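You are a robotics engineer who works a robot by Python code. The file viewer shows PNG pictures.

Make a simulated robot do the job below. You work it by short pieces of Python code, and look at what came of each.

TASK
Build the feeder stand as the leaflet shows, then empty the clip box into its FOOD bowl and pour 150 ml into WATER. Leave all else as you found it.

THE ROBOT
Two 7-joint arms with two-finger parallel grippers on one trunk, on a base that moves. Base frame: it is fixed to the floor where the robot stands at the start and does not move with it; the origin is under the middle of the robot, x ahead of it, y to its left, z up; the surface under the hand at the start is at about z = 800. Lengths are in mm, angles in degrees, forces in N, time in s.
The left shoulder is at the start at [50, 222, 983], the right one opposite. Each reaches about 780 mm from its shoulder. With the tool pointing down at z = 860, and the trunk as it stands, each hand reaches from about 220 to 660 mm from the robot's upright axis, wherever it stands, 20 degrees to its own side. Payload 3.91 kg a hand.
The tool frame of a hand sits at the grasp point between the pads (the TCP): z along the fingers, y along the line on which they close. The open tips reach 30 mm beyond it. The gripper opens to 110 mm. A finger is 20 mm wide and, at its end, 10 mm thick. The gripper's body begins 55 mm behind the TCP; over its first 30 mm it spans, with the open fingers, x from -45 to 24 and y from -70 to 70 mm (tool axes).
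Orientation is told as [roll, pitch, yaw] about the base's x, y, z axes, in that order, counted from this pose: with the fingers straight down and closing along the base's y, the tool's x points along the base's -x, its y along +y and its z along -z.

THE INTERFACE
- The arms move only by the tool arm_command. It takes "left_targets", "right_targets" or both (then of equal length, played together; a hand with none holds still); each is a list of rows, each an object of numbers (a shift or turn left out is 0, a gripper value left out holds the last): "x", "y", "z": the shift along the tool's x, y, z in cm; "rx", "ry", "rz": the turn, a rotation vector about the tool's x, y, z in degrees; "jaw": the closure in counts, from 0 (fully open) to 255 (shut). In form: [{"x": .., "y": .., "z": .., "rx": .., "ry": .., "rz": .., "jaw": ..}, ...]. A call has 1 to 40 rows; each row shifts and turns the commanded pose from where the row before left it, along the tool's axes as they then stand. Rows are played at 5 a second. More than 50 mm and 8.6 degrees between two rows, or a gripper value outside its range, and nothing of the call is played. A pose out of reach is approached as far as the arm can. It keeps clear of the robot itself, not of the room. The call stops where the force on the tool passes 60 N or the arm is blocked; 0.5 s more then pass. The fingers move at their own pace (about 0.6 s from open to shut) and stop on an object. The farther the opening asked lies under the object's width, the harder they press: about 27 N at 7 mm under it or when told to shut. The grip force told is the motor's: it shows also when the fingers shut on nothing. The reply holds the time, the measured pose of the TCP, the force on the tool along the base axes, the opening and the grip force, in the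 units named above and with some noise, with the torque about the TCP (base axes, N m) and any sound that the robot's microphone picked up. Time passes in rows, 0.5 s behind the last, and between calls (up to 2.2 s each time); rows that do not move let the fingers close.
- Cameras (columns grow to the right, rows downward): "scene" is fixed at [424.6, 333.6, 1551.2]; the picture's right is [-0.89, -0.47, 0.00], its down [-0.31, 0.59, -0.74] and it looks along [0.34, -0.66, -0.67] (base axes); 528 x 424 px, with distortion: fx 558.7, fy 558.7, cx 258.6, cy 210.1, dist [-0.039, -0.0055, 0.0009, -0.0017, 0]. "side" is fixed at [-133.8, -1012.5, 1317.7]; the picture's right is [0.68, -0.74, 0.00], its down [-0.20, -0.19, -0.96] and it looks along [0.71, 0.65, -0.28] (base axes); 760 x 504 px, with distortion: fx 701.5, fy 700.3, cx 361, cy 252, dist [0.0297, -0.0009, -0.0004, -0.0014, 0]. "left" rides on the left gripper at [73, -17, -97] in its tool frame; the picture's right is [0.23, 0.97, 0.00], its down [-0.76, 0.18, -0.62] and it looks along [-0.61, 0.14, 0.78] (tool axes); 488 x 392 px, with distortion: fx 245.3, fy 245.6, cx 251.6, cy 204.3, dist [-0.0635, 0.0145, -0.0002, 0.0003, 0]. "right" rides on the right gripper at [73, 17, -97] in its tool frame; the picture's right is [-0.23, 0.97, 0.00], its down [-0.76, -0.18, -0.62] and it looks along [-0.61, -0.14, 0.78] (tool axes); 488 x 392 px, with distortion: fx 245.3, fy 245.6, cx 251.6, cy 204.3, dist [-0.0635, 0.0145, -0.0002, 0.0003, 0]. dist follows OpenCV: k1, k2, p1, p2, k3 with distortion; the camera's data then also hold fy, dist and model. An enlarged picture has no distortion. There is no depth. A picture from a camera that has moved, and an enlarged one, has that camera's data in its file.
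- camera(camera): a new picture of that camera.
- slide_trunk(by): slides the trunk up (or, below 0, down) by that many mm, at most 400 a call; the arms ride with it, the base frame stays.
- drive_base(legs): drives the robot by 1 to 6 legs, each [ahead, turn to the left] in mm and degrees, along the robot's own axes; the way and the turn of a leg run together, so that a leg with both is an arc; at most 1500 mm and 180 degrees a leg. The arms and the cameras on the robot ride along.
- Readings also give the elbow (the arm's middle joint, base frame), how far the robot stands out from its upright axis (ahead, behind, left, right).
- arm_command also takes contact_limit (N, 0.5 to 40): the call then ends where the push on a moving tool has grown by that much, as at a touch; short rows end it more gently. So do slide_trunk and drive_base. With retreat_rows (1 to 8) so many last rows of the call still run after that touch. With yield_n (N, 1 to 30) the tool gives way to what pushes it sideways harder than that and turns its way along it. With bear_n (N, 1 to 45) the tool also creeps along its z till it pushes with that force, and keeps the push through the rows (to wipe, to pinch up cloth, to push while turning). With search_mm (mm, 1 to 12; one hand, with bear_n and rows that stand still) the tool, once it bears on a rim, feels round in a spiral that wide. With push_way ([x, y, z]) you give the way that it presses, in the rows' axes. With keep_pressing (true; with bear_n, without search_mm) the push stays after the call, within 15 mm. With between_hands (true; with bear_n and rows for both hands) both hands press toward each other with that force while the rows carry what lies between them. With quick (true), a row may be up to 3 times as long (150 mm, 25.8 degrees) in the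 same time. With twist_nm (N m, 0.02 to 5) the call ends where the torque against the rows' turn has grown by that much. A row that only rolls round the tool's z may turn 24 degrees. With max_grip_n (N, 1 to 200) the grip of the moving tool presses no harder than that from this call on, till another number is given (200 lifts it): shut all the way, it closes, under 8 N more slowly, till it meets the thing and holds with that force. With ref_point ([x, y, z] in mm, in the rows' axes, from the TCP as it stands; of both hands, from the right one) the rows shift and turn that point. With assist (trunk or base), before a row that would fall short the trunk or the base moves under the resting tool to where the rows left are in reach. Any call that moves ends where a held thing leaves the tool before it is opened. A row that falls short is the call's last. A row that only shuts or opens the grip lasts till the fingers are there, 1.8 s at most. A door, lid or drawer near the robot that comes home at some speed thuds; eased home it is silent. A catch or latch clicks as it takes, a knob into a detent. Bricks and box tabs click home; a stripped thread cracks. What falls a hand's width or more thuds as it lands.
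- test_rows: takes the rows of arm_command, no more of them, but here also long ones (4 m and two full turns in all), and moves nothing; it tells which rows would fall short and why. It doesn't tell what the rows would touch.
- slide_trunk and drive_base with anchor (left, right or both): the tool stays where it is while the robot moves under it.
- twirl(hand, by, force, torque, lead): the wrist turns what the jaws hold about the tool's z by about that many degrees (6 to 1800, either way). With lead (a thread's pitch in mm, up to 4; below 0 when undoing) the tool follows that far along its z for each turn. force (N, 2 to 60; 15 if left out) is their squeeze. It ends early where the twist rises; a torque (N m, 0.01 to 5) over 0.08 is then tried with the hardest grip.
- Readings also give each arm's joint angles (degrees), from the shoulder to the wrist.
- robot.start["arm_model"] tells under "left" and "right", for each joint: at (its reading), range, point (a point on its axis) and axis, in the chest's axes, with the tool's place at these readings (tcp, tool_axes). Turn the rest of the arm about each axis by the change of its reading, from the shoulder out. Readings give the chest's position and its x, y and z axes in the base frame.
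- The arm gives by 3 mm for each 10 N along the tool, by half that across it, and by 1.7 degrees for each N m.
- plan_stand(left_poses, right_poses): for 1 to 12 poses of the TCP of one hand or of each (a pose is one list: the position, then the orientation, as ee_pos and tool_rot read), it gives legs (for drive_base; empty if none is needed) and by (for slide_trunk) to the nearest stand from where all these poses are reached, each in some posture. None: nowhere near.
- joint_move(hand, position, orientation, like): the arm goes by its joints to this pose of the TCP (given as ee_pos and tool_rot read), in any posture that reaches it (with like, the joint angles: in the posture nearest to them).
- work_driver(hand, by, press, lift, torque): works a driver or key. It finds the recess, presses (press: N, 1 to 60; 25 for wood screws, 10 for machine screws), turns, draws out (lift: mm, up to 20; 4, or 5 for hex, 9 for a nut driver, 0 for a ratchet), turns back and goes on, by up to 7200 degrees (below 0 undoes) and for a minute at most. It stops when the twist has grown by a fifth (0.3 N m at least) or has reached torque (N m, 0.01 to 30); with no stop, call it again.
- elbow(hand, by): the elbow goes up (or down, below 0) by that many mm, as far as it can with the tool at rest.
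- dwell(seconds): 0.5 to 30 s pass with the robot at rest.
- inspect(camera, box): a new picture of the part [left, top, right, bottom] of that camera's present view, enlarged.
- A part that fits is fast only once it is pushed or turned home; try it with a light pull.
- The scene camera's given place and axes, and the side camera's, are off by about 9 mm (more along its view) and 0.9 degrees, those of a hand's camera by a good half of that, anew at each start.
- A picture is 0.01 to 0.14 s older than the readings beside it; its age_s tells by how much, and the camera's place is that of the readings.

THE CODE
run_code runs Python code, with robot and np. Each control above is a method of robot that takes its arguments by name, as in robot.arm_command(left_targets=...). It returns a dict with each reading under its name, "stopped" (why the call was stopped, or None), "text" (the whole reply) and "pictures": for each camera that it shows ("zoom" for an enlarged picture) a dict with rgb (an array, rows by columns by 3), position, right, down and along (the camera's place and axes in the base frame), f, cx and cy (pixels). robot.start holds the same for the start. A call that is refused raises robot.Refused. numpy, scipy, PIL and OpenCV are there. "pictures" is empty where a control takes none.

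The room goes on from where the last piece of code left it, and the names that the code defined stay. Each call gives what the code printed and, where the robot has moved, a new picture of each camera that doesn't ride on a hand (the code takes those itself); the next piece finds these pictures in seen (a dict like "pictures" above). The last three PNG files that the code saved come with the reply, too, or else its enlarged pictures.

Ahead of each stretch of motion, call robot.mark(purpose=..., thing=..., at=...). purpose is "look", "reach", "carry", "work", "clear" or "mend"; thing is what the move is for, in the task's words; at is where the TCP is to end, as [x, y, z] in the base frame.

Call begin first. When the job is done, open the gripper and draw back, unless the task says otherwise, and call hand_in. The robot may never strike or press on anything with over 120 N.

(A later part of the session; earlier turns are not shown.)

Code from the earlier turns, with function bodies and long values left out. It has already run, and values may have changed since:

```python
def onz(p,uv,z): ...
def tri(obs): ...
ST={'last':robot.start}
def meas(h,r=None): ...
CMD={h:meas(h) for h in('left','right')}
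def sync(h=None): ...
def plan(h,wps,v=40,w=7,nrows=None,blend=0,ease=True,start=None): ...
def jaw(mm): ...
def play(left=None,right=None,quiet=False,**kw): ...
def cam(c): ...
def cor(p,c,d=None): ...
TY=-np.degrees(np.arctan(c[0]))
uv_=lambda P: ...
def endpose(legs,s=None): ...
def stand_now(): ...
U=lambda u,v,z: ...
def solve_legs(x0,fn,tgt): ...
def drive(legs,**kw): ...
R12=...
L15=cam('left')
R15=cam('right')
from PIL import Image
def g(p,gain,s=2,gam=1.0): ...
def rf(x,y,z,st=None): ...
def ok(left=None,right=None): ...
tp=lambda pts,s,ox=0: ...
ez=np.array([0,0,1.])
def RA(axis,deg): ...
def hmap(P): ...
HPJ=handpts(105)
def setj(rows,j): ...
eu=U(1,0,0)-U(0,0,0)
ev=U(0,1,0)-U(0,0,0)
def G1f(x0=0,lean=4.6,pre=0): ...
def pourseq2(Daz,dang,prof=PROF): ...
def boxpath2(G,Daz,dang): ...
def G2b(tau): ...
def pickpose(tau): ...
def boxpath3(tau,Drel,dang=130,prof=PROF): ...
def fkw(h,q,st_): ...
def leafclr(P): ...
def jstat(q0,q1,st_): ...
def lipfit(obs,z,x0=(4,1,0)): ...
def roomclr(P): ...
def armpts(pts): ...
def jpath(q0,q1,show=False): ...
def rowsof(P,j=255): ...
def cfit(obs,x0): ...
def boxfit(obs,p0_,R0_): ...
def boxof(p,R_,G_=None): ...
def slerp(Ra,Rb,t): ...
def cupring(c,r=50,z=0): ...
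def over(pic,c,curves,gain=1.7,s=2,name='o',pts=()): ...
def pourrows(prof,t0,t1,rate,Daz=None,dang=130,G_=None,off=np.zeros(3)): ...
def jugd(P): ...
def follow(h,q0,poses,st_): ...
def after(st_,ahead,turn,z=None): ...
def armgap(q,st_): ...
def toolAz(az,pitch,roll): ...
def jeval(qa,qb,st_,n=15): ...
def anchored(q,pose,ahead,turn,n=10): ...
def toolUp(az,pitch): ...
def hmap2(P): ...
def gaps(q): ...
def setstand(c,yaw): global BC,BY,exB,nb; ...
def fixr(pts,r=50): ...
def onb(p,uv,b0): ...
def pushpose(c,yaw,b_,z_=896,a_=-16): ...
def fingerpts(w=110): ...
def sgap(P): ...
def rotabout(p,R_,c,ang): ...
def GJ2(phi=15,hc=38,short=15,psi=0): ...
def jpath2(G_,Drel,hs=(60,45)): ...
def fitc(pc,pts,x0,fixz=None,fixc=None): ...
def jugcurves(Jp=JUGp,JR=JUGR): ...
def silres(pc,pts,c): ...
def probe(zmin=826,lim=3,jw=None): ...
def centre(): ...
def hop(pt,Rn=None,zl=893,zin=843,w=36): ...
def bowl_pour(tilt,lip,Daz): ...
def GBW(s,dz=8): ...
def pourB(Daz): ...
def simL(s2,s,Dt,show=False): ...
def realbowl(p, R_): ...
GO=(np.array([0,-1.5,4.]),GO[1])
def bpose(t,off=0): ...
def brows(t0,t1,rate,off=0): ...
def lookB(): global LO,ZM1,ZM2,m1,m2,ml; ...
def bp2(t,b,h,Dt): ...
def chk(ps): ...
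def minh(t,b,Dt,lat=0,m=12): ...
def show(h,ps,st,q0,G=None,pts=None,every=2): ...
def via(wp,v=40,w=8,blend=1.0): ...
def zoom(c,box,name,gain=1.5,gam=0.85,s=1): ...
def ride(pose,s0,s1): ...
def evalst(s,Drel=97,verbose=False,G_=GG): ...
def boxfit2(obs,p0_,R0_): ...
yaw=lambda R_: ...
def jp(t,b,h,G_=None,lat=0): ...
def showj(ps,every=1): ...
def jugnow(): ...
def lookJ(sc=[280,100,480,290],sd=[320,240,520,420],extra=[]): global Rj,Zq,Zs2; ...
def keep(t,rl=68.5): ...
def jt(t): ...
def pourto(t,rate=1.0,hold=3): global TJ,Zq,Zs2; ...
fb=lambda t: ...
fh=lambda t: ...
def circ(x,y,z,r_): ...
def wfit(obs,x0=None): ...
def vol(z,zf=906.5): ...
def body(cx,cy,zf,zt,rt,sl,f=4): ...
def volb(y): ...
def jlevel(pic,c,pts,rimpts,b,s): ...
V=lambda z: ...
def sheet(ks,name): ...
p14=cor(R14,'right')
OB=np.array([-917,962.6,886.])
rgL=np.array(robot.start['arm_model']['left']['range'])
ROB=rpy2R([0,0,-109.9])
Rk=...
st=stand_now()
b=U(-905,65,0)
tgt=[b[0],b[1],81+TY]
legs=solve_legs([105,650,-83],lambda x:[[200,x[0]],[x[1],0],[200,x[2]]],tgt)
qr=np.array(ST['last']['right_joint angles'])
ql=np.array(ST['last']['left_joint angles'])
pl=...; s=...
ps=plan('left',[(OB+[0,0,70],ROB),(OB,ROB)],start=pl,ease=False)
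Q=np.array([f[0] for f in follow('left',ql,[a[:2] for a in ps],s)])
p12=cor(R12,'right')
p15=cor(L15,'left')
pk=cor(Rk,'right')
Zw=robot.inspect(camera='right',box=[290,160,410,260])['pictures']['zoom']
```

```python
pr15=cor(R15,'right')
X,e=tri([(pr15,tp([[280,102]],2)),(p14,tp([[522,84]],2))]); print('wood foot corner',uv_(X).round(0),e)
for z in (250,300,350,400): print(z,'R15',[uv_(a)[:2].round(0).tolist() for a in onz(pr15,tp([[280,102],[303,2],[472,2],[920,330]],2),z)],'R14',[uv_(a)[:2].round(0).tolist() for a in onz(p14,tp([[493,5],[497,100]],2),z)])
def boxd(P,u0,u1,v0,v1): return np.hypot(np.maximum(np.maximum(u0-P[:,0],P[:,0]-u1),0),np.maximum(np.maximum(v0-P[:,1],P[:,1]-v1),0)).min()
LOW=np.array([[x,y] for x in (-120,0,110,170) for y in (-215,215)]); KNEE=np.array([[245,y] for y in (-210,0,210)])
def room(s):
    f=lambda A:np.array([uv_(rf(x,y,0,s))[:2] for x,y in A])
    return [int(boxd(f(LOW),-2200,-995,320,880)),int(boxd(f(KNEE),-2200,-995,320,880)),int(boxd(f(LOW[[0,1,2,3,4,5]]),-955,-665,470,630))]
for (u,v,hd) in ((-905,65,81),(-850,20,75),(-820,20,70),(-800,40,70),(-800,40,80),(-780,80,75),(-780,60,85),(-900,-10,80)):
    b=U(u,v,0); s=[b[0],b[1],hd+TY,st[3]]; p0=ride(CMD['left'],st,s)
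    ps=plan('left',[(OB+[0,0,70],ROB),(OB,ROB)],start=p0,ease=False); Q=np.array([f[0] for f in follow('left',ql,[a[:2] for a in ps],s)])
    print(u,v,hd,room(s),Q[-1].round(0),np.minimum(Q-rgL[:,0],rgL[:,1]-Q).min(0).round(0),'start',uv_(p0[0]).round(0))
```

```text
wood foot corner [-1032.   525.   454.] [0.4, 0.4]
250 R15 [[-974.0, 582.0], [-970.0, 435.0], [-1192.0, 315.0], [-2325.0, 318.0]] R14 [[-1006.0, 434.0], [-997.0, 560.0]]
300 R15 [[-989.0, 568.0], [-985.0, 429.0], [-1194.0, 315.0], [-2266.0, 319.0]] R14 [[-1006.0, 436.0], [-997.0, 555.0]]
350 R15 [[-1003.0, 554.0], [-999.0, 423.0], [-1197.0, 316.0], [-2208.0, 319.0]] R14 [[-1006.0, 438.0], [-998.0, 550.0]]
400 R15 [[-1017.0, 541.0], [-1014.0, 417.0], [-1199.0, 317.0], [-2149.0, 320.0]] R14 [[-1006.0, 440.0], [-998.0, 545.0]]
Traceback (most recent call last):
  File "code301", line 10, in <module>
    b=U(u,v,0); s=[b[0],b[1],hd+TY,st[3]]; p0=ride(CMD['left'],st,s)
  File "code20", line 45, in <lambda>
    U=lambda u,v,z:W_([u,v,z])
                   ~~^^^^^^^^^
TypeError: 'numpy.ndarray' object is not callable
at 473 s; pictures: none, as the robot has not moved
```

```python
W_=lambda a:a[0]*eu+a[1]*ev+a[2]*ez
print(U(-1182.6,607.3,886).round(1))
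for (u,v,hd) in ((-905,65,81),(-850,20,75),(-820,20,70),(-800,40,70),(-800,40,80),(-780,80,75),(-780,60,85),(-900,-10,80)):
    b=U(u,v,0); s=[b[0],b[1],hd+TY,st[3]]; p0=ride(CMD['left'],st,s)
    ps=plan('left',[(OB+[0,0,70],ROB),(OB,ROB)],start=p0,ease=False); Q=np.array([f[0] for f in follow('left',ql,[a[:2] for a in ps],s)])
    print(u,v,hd,room(s),Q[-1].round(0),np.minimum(Q-rgL[:,0],rgL[:,1]-Q).min(0).round(0),'start',uv_(p0[0]).round(0))
```

```text
[-917.   962.6  886. ]
-905 65 81 [53, 0, 300] [  93.   57. -105.   83.  -87.   78.   34.] [ 57.  78.  42.  41.  77.  14. 130.] start [-1187.   497.  1074.]
-850 20 75 [80, 10, 297] [  93.   64. -105.   70.  -84.   79.   20.] [ 56.  75.  42.  41.  79.  12. 133.] start [-1085.   480.  1074.]
-820 20 70 [73, 61, 274] [  95.   75. -107.   72.  -85.   79.   16.] [ 55.  69.  40.  40.  77.  11. 132.] start [-1014.   498.  1074.]
-800 40 70 [69, 81, 253] [  97.   80. -109.   76.  -86.   79.   15.] [ 55.  65.  38.  39.  76.  10. 133.] start [-994.  518. 1074.]
-800 40 80 [76, 30, 286] [  92.   62. -105.   66.  -84.   79.   13.] [ 56.  75.  42.  42.  79.  12. 134.] start [-1074.   477.  1074.]
-780 80 75 [55, 75, 228] [  97.   80. -109.   81.  -87.   79.   16.] [ 55.  66.  38.  38.  76.  11. 133.] start [-1015.   540.  1074.]
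-780 60 85 [73, 27, 283] [  92.   57. -104.   65.  -84.   79.   11.] [ 57.  76.  43.  42.  80.  12. 134.] start [-1092.   472.  1074.]
-900 -10 80 [125, 52, 361] [  90.   44. -102.   55.  -83.   80.   20.] [ 57.  67.  45.  42.  81.  13. 131.] start [-1174.   427.  1074.]
at 473 s; pictures: none, as the robot has not moved
```

```python
b=U(-890,-12,0); tgt=[b[0],b[1],79+TY]
legs=solve_legs([110,650,-88],lambda x:[[200,x[0]],[x[1],0],[200,x[2]]],tgt); print(legs)
s=list(st); worst=[]
for a,t in legs:
    for k in range(6):
        s=after(s,a/6,t/6); pr=ride(CMD['right'],st,s); P=pr[0]+HPJ@pr[1].T; worst.append(room(s)+[int((P[:,2]-hmap(P)).min())])
print(np.min(worst,0))
robot.mark(purpose='carry',thing='spare orange bowl, back to the sideboard',at=[float(x) for x in OB])
r=drive(legs)
Lz=cam('left'); Rz_=cam('right')
Image.fromarray(np.hstack([g(Lz,1.5,2,.85),g(Rz_,1.5,2,.85)])).save('/tmp/z1.png')
```

```text
[[200.0, 114.5], [611.2, 0.0], [200.0, -94.1]]
[121  48 353 108]
t 485.1 stopped: None base [-828.3, 302.5, 58.3] chest z 1127.6
  left [-924.0, 811.0, 1072.9] [0.2, 0.6, -115.0] F [0.4, 1.2, -0.3] T [-0.01, 0.01, -0.01] w 36.6 26.0 
     q [116.5, 71.6, -94.9, 107.6, -76.1, 106.1, 44.1] elb [-1174.7, 692.6, 1174.7]
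  right [-258.8, 475.6, 1068.0] [0.3, 19.9, 173.8] F [1.2, 0.0, -0.4] T [-0.01, 0.0, -0.01] w 110.1 0.1 
     q [105.6, 65.9, -87.0, 100.8, 79.2, -108.7, -85.1] elb [-315.9, 204.9, 1166.8]
   stops so far : 2, the hardest at 70 N
   cut short : leg 1, 3
  stand uv [-881.7   13.2] 77.5 stands out [513.0, 293.0, 561.0, 548.0]
at 485 s; pictures: scene, side, z1.png
```

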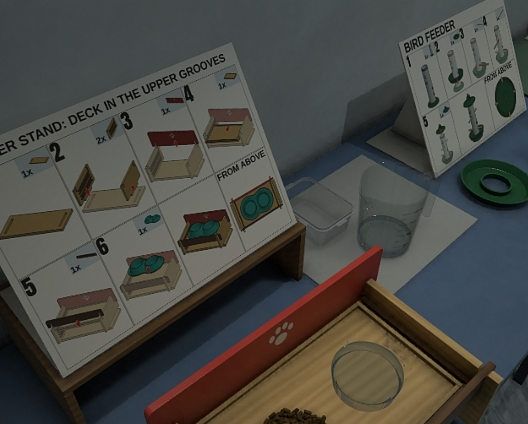

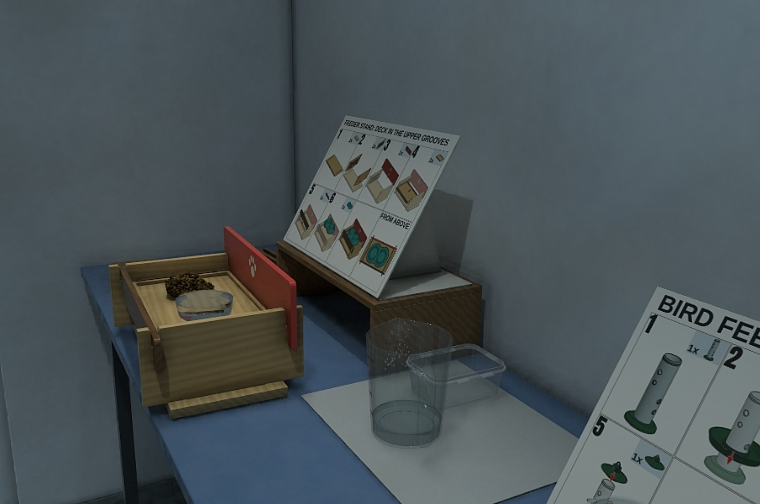

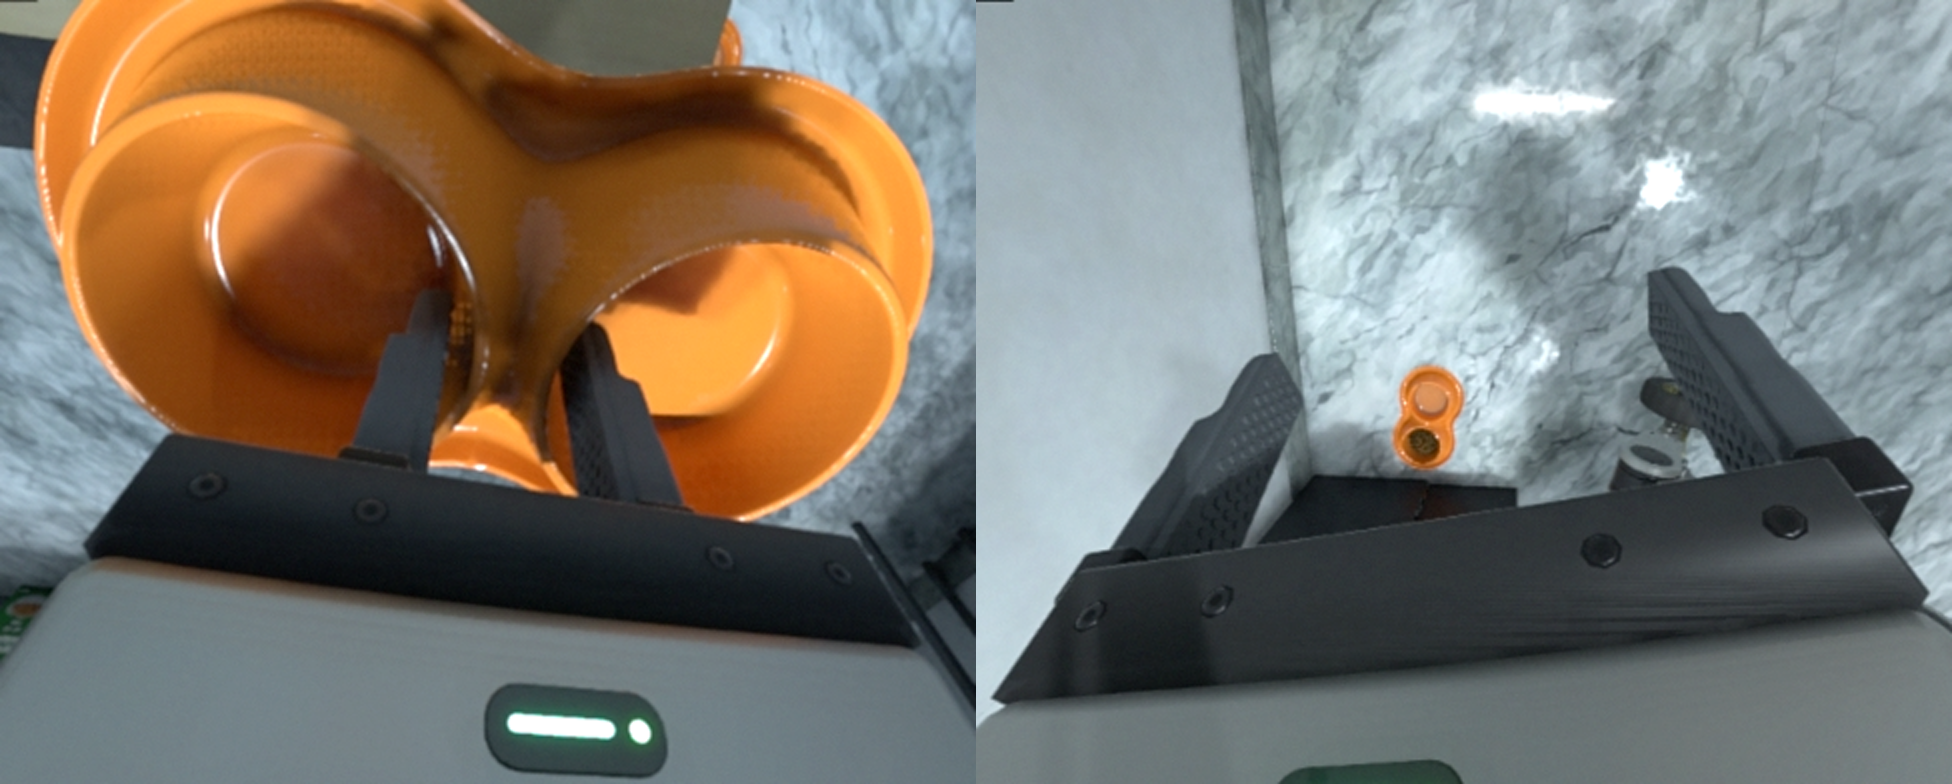

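```python
print(r['text'])
pl_=cor(Lz,'left')
print('top right edge',[uv_(a)[:2].round(0).tolist() for a in onz(pl_,tp([[731,2],[716,62]],2),836.5)],'front edge',[uv_(a)[:2].round(0).tolist() for a in onz(pl_,tp([[2,33],[50,40]],2),836.5)])
pr_=cor(Rz_,'right'); print('floor bowl',[uv_(a)[:2].round(0).tolist() for a in onz(pr_,tp([[1432,366],[1422,468]],2,976),15)],'dark corner',[uv_(a)[:2].round(0).tolist() for a in onz(pr_,tp([[1516,488]],2,976),0)])
sync(); st=stand_now(); print(room(st))
```

```text
clock: 485.1
left_ee_pos: [-924.0, 811.0, 1072.9]
left_tool_rot: [0.2, 0.6, -115.0]
left_force: [0.4, 1.2, -0.3]
left_wrist_torque: [-0.01, 0.01, -0.01]
left_grip_width: 36.6
left_gripper_force: 26.0
left_joint angles: [116.5, 71.6, -94.9, 107.6, -76.1, 106.1, 44.1]
left_elbow: [-1174.7, 692.6, 1174.7]
right_ee_pos: [-258.8, 475.6, 1068.0]
right_tool_rot: [0.3, 19.9, 173.8]
right_force: [1.2, 0.0, -0.4]
right_wrist_torque: [-0.01, 0.0, -0.01]
right_grip_width: 110.1
right_gripper_force: 0.1
right_joint angles: [105.6, 65.9, -87.0, 100.8, 79.2, -108.7, -85.1]
right_elbow: [-315.9, 204.9, 1166.8]
trunk travel left (down, up): [-370.0, 113.0]
robot x, y, heading: [-828.3, 302.5, 58.3]
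stands out: [513.0, 293.0, 561.0, 548.0]
chest position: [-829.5, 303.2, 1127.6]
chest axes: [[0.5237, 0.8519, -0.0002], [-0.8519, 0.5237, 0.0], [0.0001, 0.0002, 1.0]]
stops so far: 2, the hardest at 70 N
cut short: leg 1, 3
top right edge [[-1026.0, 571.0], [-1024.0, 542.0]] front edge [[-1436.0, 510.0], [-1410.0, 509.0]]
floor bowl [[-661.0, 542.0], [-941.0, 576.0]] dark corner [[-998.0, 325.0]]
[94, 21, 323]
at 485 s; pictures: none, as the robot has not moved
```

```python
ql=np.array(ST['last']['left_joint angles'])
ps=plan('left',[(OB+[0,0,75]-12*ev,ROB,255),(OB+[0,0,14],ROB,255)],v=36,w=6,blend=1.2)
Q=np.array([f[0] for f in follow('left',ql,[a[:2] for a in ps],st)]); print(Q[-1].round(0),[ (round(uv_(a[0])[1]),round(a[0][2])) for a in ps])
if ok(left=ps):
    robot.mark(purpose='carry',thing='spare orange bowl, back to the sideboard',at=[float(x) for x in OB])
    r=play(left=ps); sync('left')
    ps=plan('left',[(OB+[0,0,6],ROB,255),(OB+[0,0,-3],ROB,255)],v=3.5,w=2,ease=False)
    r=play(left=ps,contact_limit=3)
    p,R_=meas('left'); print((p-OB).round(1))
    Lz=cam('left'); Image.fromarray(g(Lz,1.4,2,.85)).save('/tmp/z1.png')
```

```text
[  94.   56. -104.   68.  -84.   81.   23.] [(475, 1062), (499, 1042), (522, 1022), (546, 1003), (569, 982), (587, 959), (601, 933), (605, 909), (607, 900)]
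every row is in reach
t 487.3 stopped: None base [-828.2, 302.6, 58.3] chest z 1132.9
  left [-917.2, 962.8, 902.8] [-0.3, 0.3, -110.2] F [1.1, -0.3, -1.2] T [0.0, 0.02, 0.0] w 36.6 25.9 
     q [91.5, 56.0, -101.1, 68.4, -86.0, 81.1, 23.4] elb [-1096.8, 739.2, 1134.6]
   left joints allow a turn about the tool's z of : [190.0, -150.0]
   stops so far : 2, the hardest at 70 N
  resync left err 12.3 0.3
t 488.6 stopped: stopped in row 4 (left hand): the force on the tool changed by as much as was asked; the commanded pose now lies on the row's line, as far along as the tool got base [-828.2, 302.6, 58.3] chest z 1132.9
  left [-916.0, 963.4, 895.2] [0.0, -0.2, -109.7] F [-0.7, -0.3, 0.5] T [0.05, -0.04, -0.02] w 36.4 25.8 
     q [90.6, 55.6, -100.9, 67.6, -85.6, 80.6, 23.5] elb [-1096.7, 744.3, 1132.8]
   left joints allow a turn about the tool's z of : [190.0, -150.0]
   stops so far : 2, the hardest at 70 N
   stopped in row 4 (left hand) : the force on the tool changed by as much as was asked; the commanded pose now lies on the row's line, as far along as the tool got
[1.  0.8 9.2]
at 489 s; pictures: scene, side, z1.png
```

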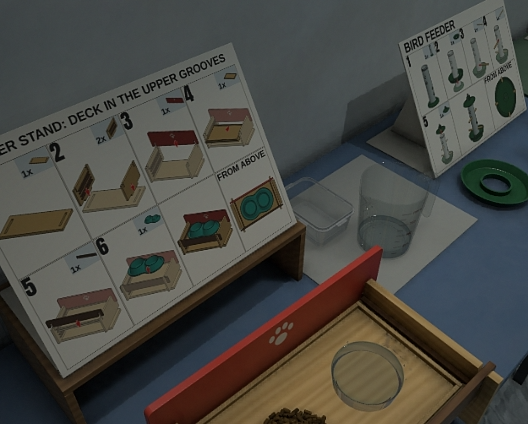

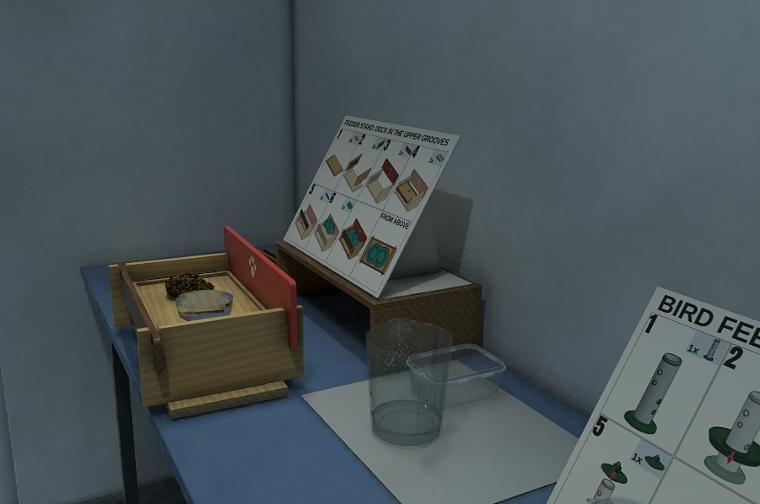

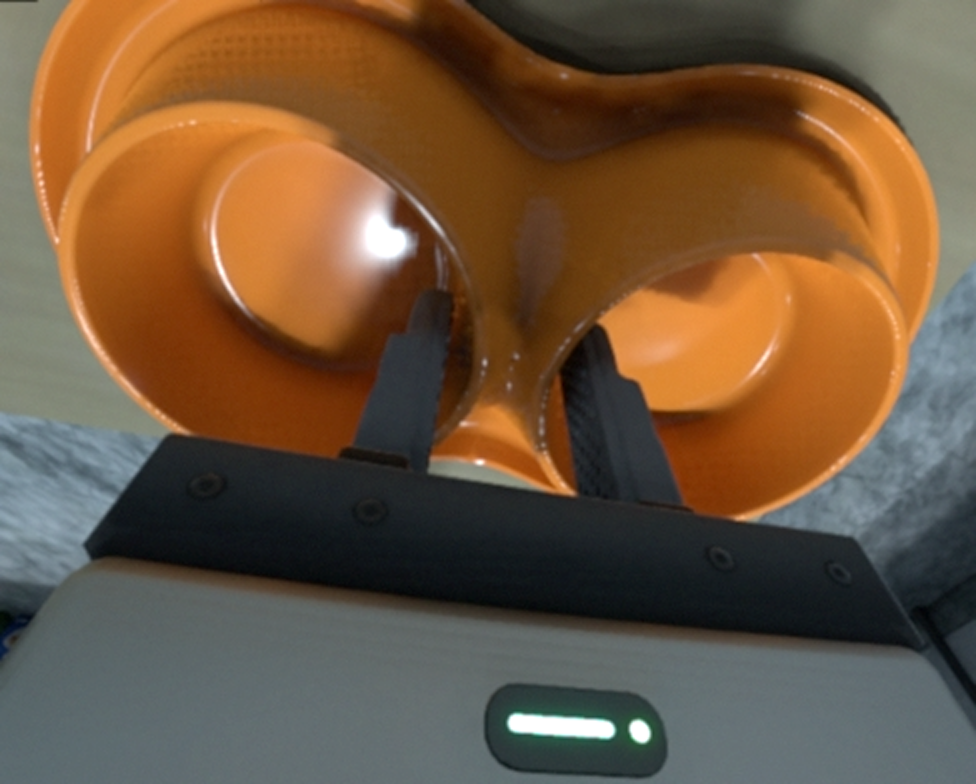

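```python
sync('left')
ps=plan('left',[(OB+[0,0,-1],ROB,255)],v=2.0,w=2,ease=False)
r=play(left=ps,contact_limit=7)
p,R_=meas('left'); print((p-OB).round(1))
Lz=cam('left'); Image.fromarray(g(Lz,1.4,2,.85)).save('/tmp/z1.png')
```

```text
resync left err 10.2 0.3
t 490.0 stopped: stopped in row 4 (left hand): the force on the tool changed by as much as was asked; the commanded pose now lies on the row's line, as far along as the tool got base [-828.2, 302.6, 58.3] chest z 1132.9
  left [-916.4, 963.1, 895.2] [0.0, -0.2, -109.7] F [0.4, -0.9, 0.0] T [0.04, 0.03, -0.03] w 36.4 25.4 
     q [90.6, 55.8, -100.8, 67.7, -85.7, 80.7, 23.5] elb [-1097.7, 743.1, 1129.9]
   left joints allow a turn about the tool's z of : [190.0, -150.0]
   stops so far : 2, the hardest at 70 N
   stopped in row 4 (left hand) : the force on the tool changed by as much as was asked; the commanded pose now lies on the row's line, as far along as the tool got
[0.6 0.5 9.2]
at 490 s; pictures: scene, side, z1.png
```

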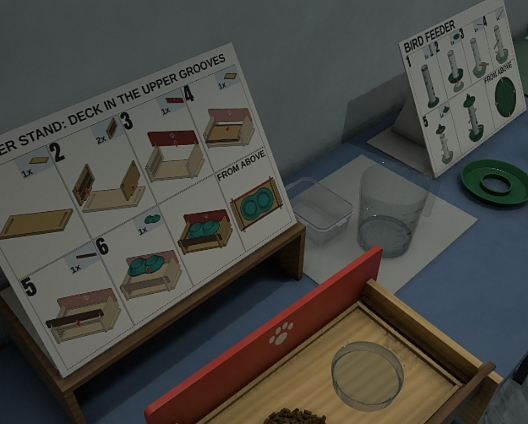

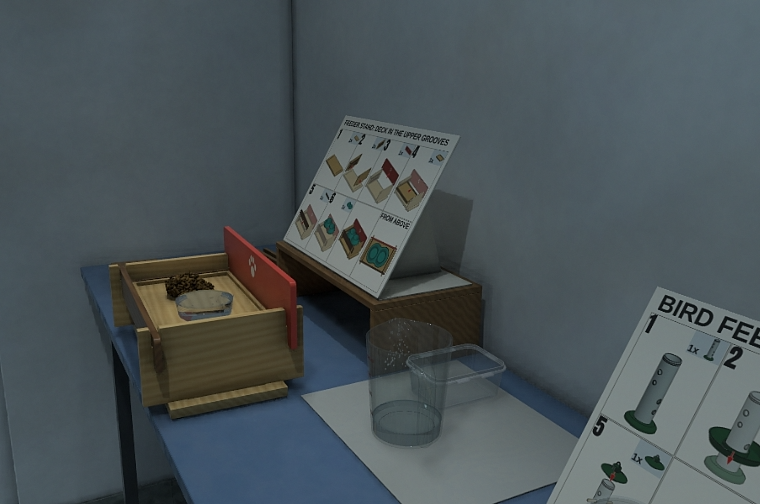

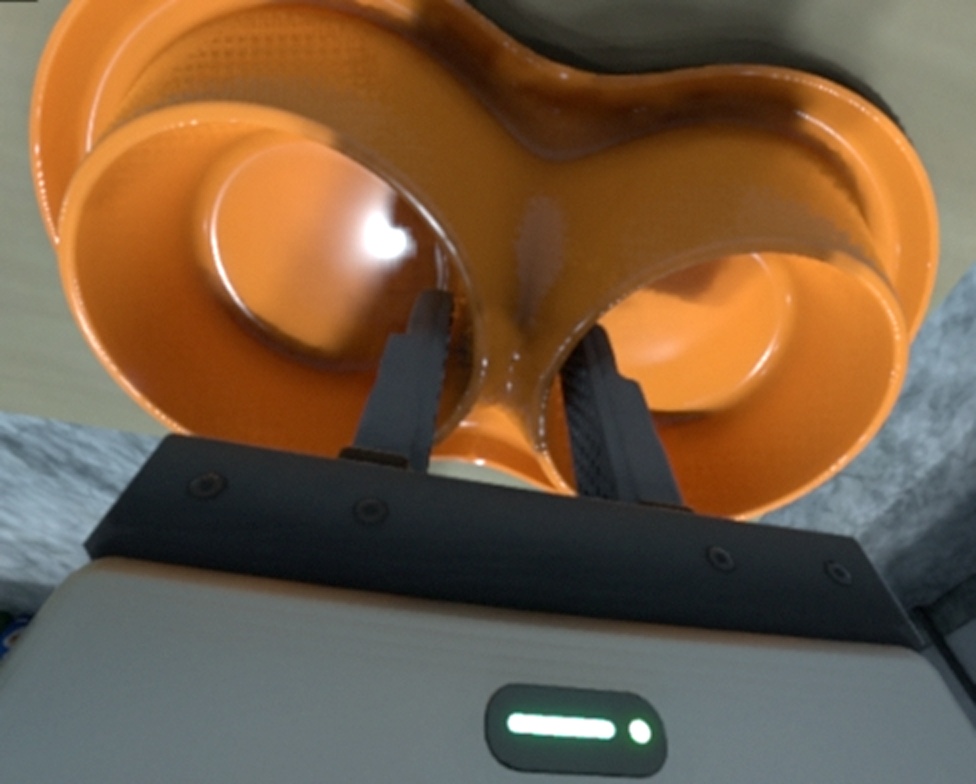

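```python
sync('left'); p,R_=CMD['left']
pe=p+[0,0,175]-90*ev
ps=plan('left',[(p+[0,0,55],R_,jaw(75)),(p+[0,0,100]-15*ev,R_,0),(pe,R_,0)],v=34,w=6,blend=0.8)
ps=[(p,R_,jaw(75))]+ps
if ok(left=ps):
    robot.mark(purpose='clear',thing='spare orange bowl',at=[float(x) for x in pe])
    r=play(left=ps); print(r['right_grip_width'])
    Lz=cam('left'); bo=(OB+[0,0,3],ROB@GO[1].T)
    over(Lz,'left',[(cupring(OB+[0,0,3]+k*61*ROB[:,1],50.5),(0,255,255)) for k in (-1,1)],gain=1.4,name='o1')
    Zf=zoom('scene',[120,200,528,424],'z2',gain=1.6,s=2); Zg=zoom('side',[80,200,520,470],'z3',gain=1.6,s=2)
```

```text
every row is in reach
t 492.4 stopped: None base [-828.2, 302.6, 58.3] chest z 1132.9
  left [-947.1, 877.3, 1069.8] [0.0, -0.1, -109.7] F [-0.1, 0.6, -0.8] T [0.01, -0.01, 0.0] w 110.1 0.0 
     q [110.2, 69.1, -92.0, 91.7, -82.1, 106.6, 35.5] elb [-1163.1, 707.7, 1178.0]
   left joints allow a turn about the tool's z of : [200.0, -130.0]
   stops so far : 2, the hardest at 70 N
110.1
at 492 s; pictures: scene, side, o1.png, z2.png, z3.png
```

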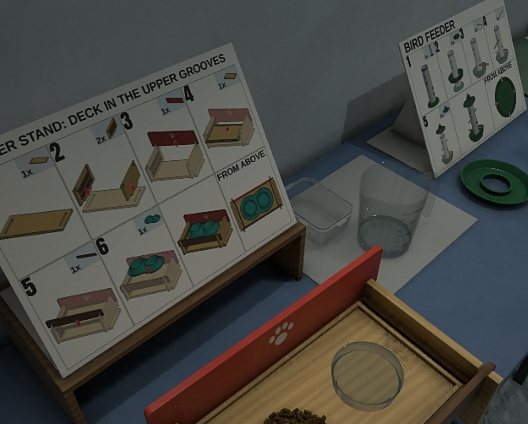

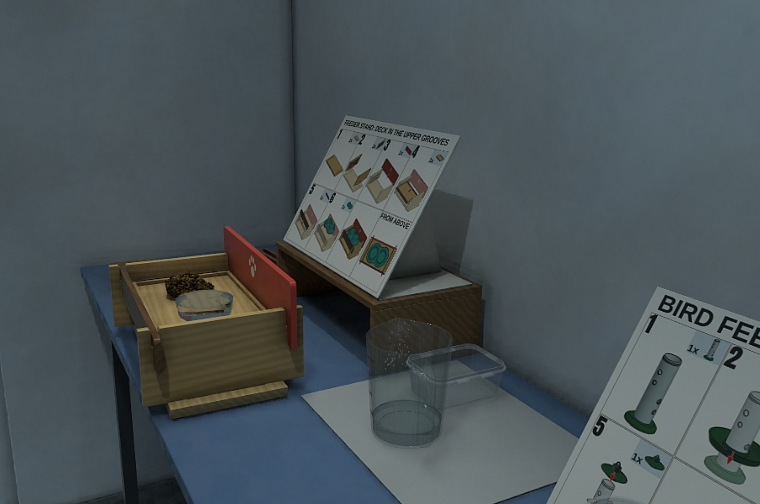

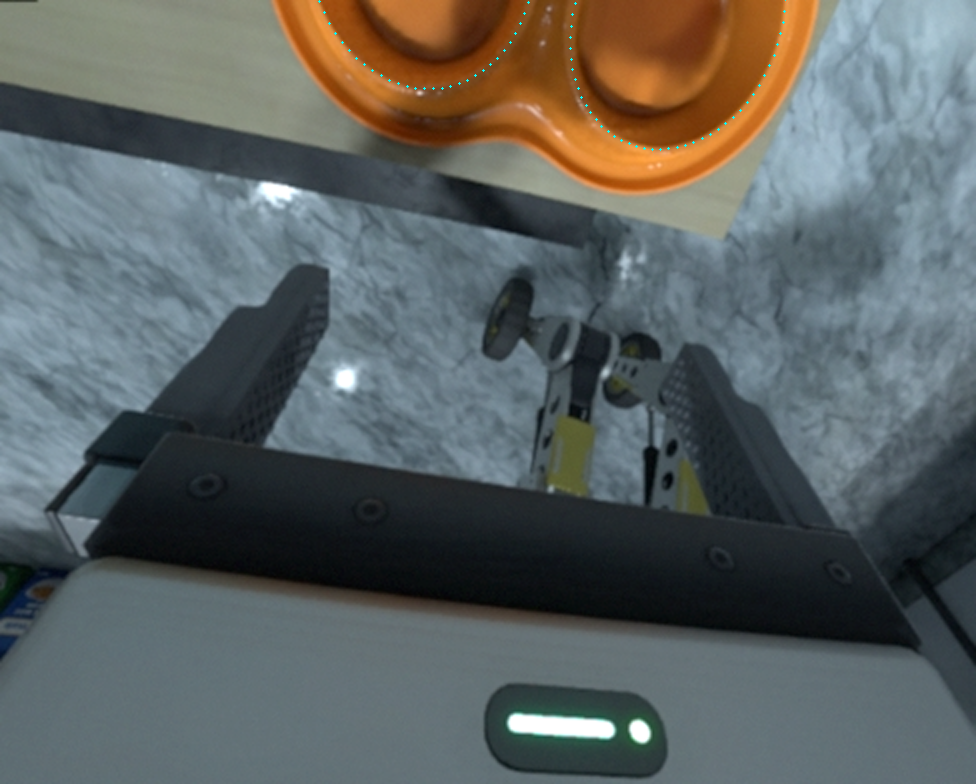

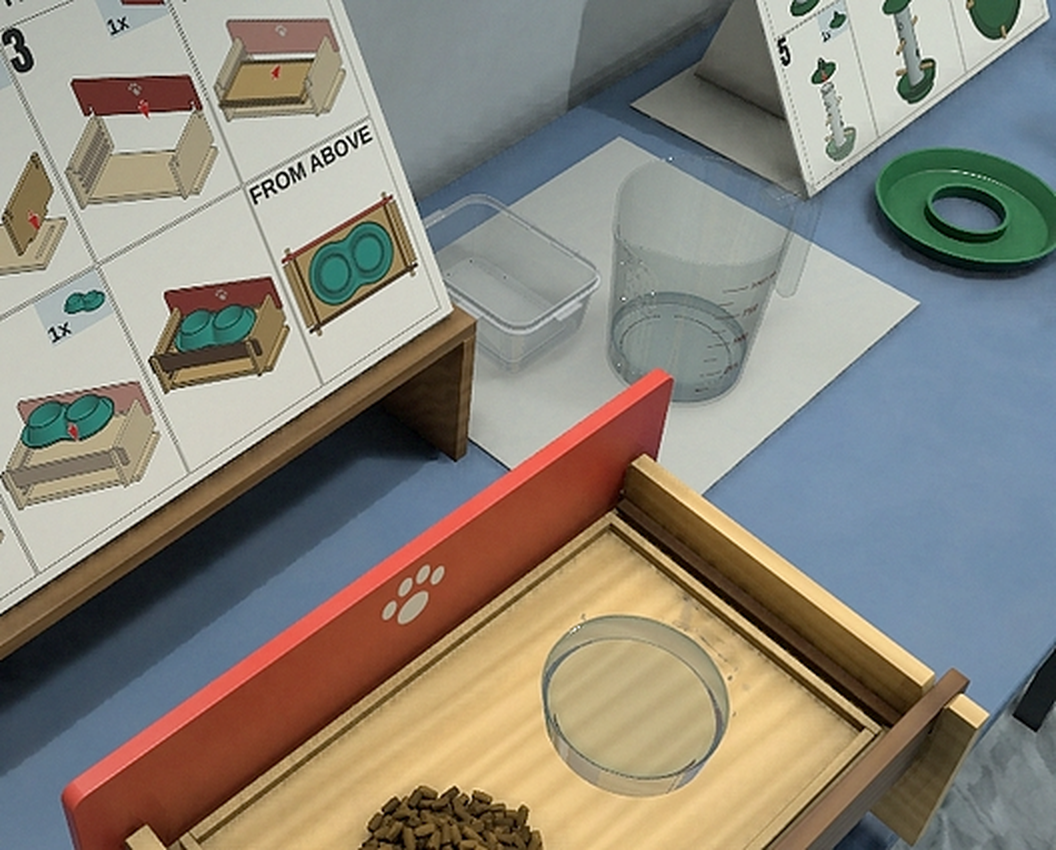

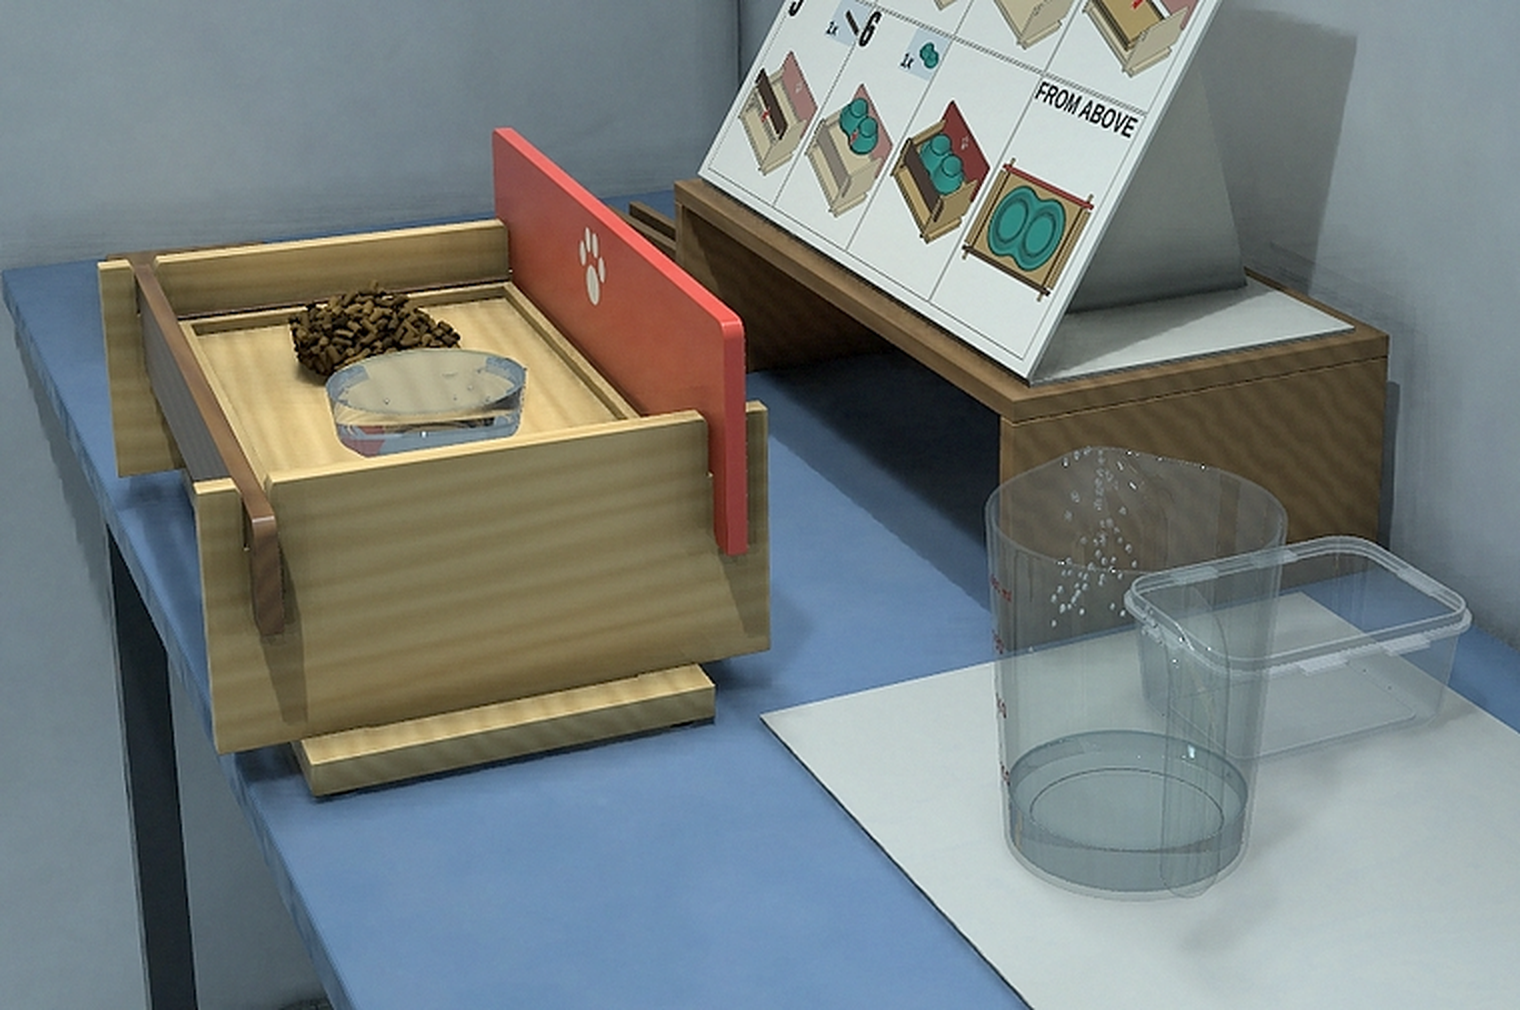

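Request:
hand_in()

```text
Handed in.
```

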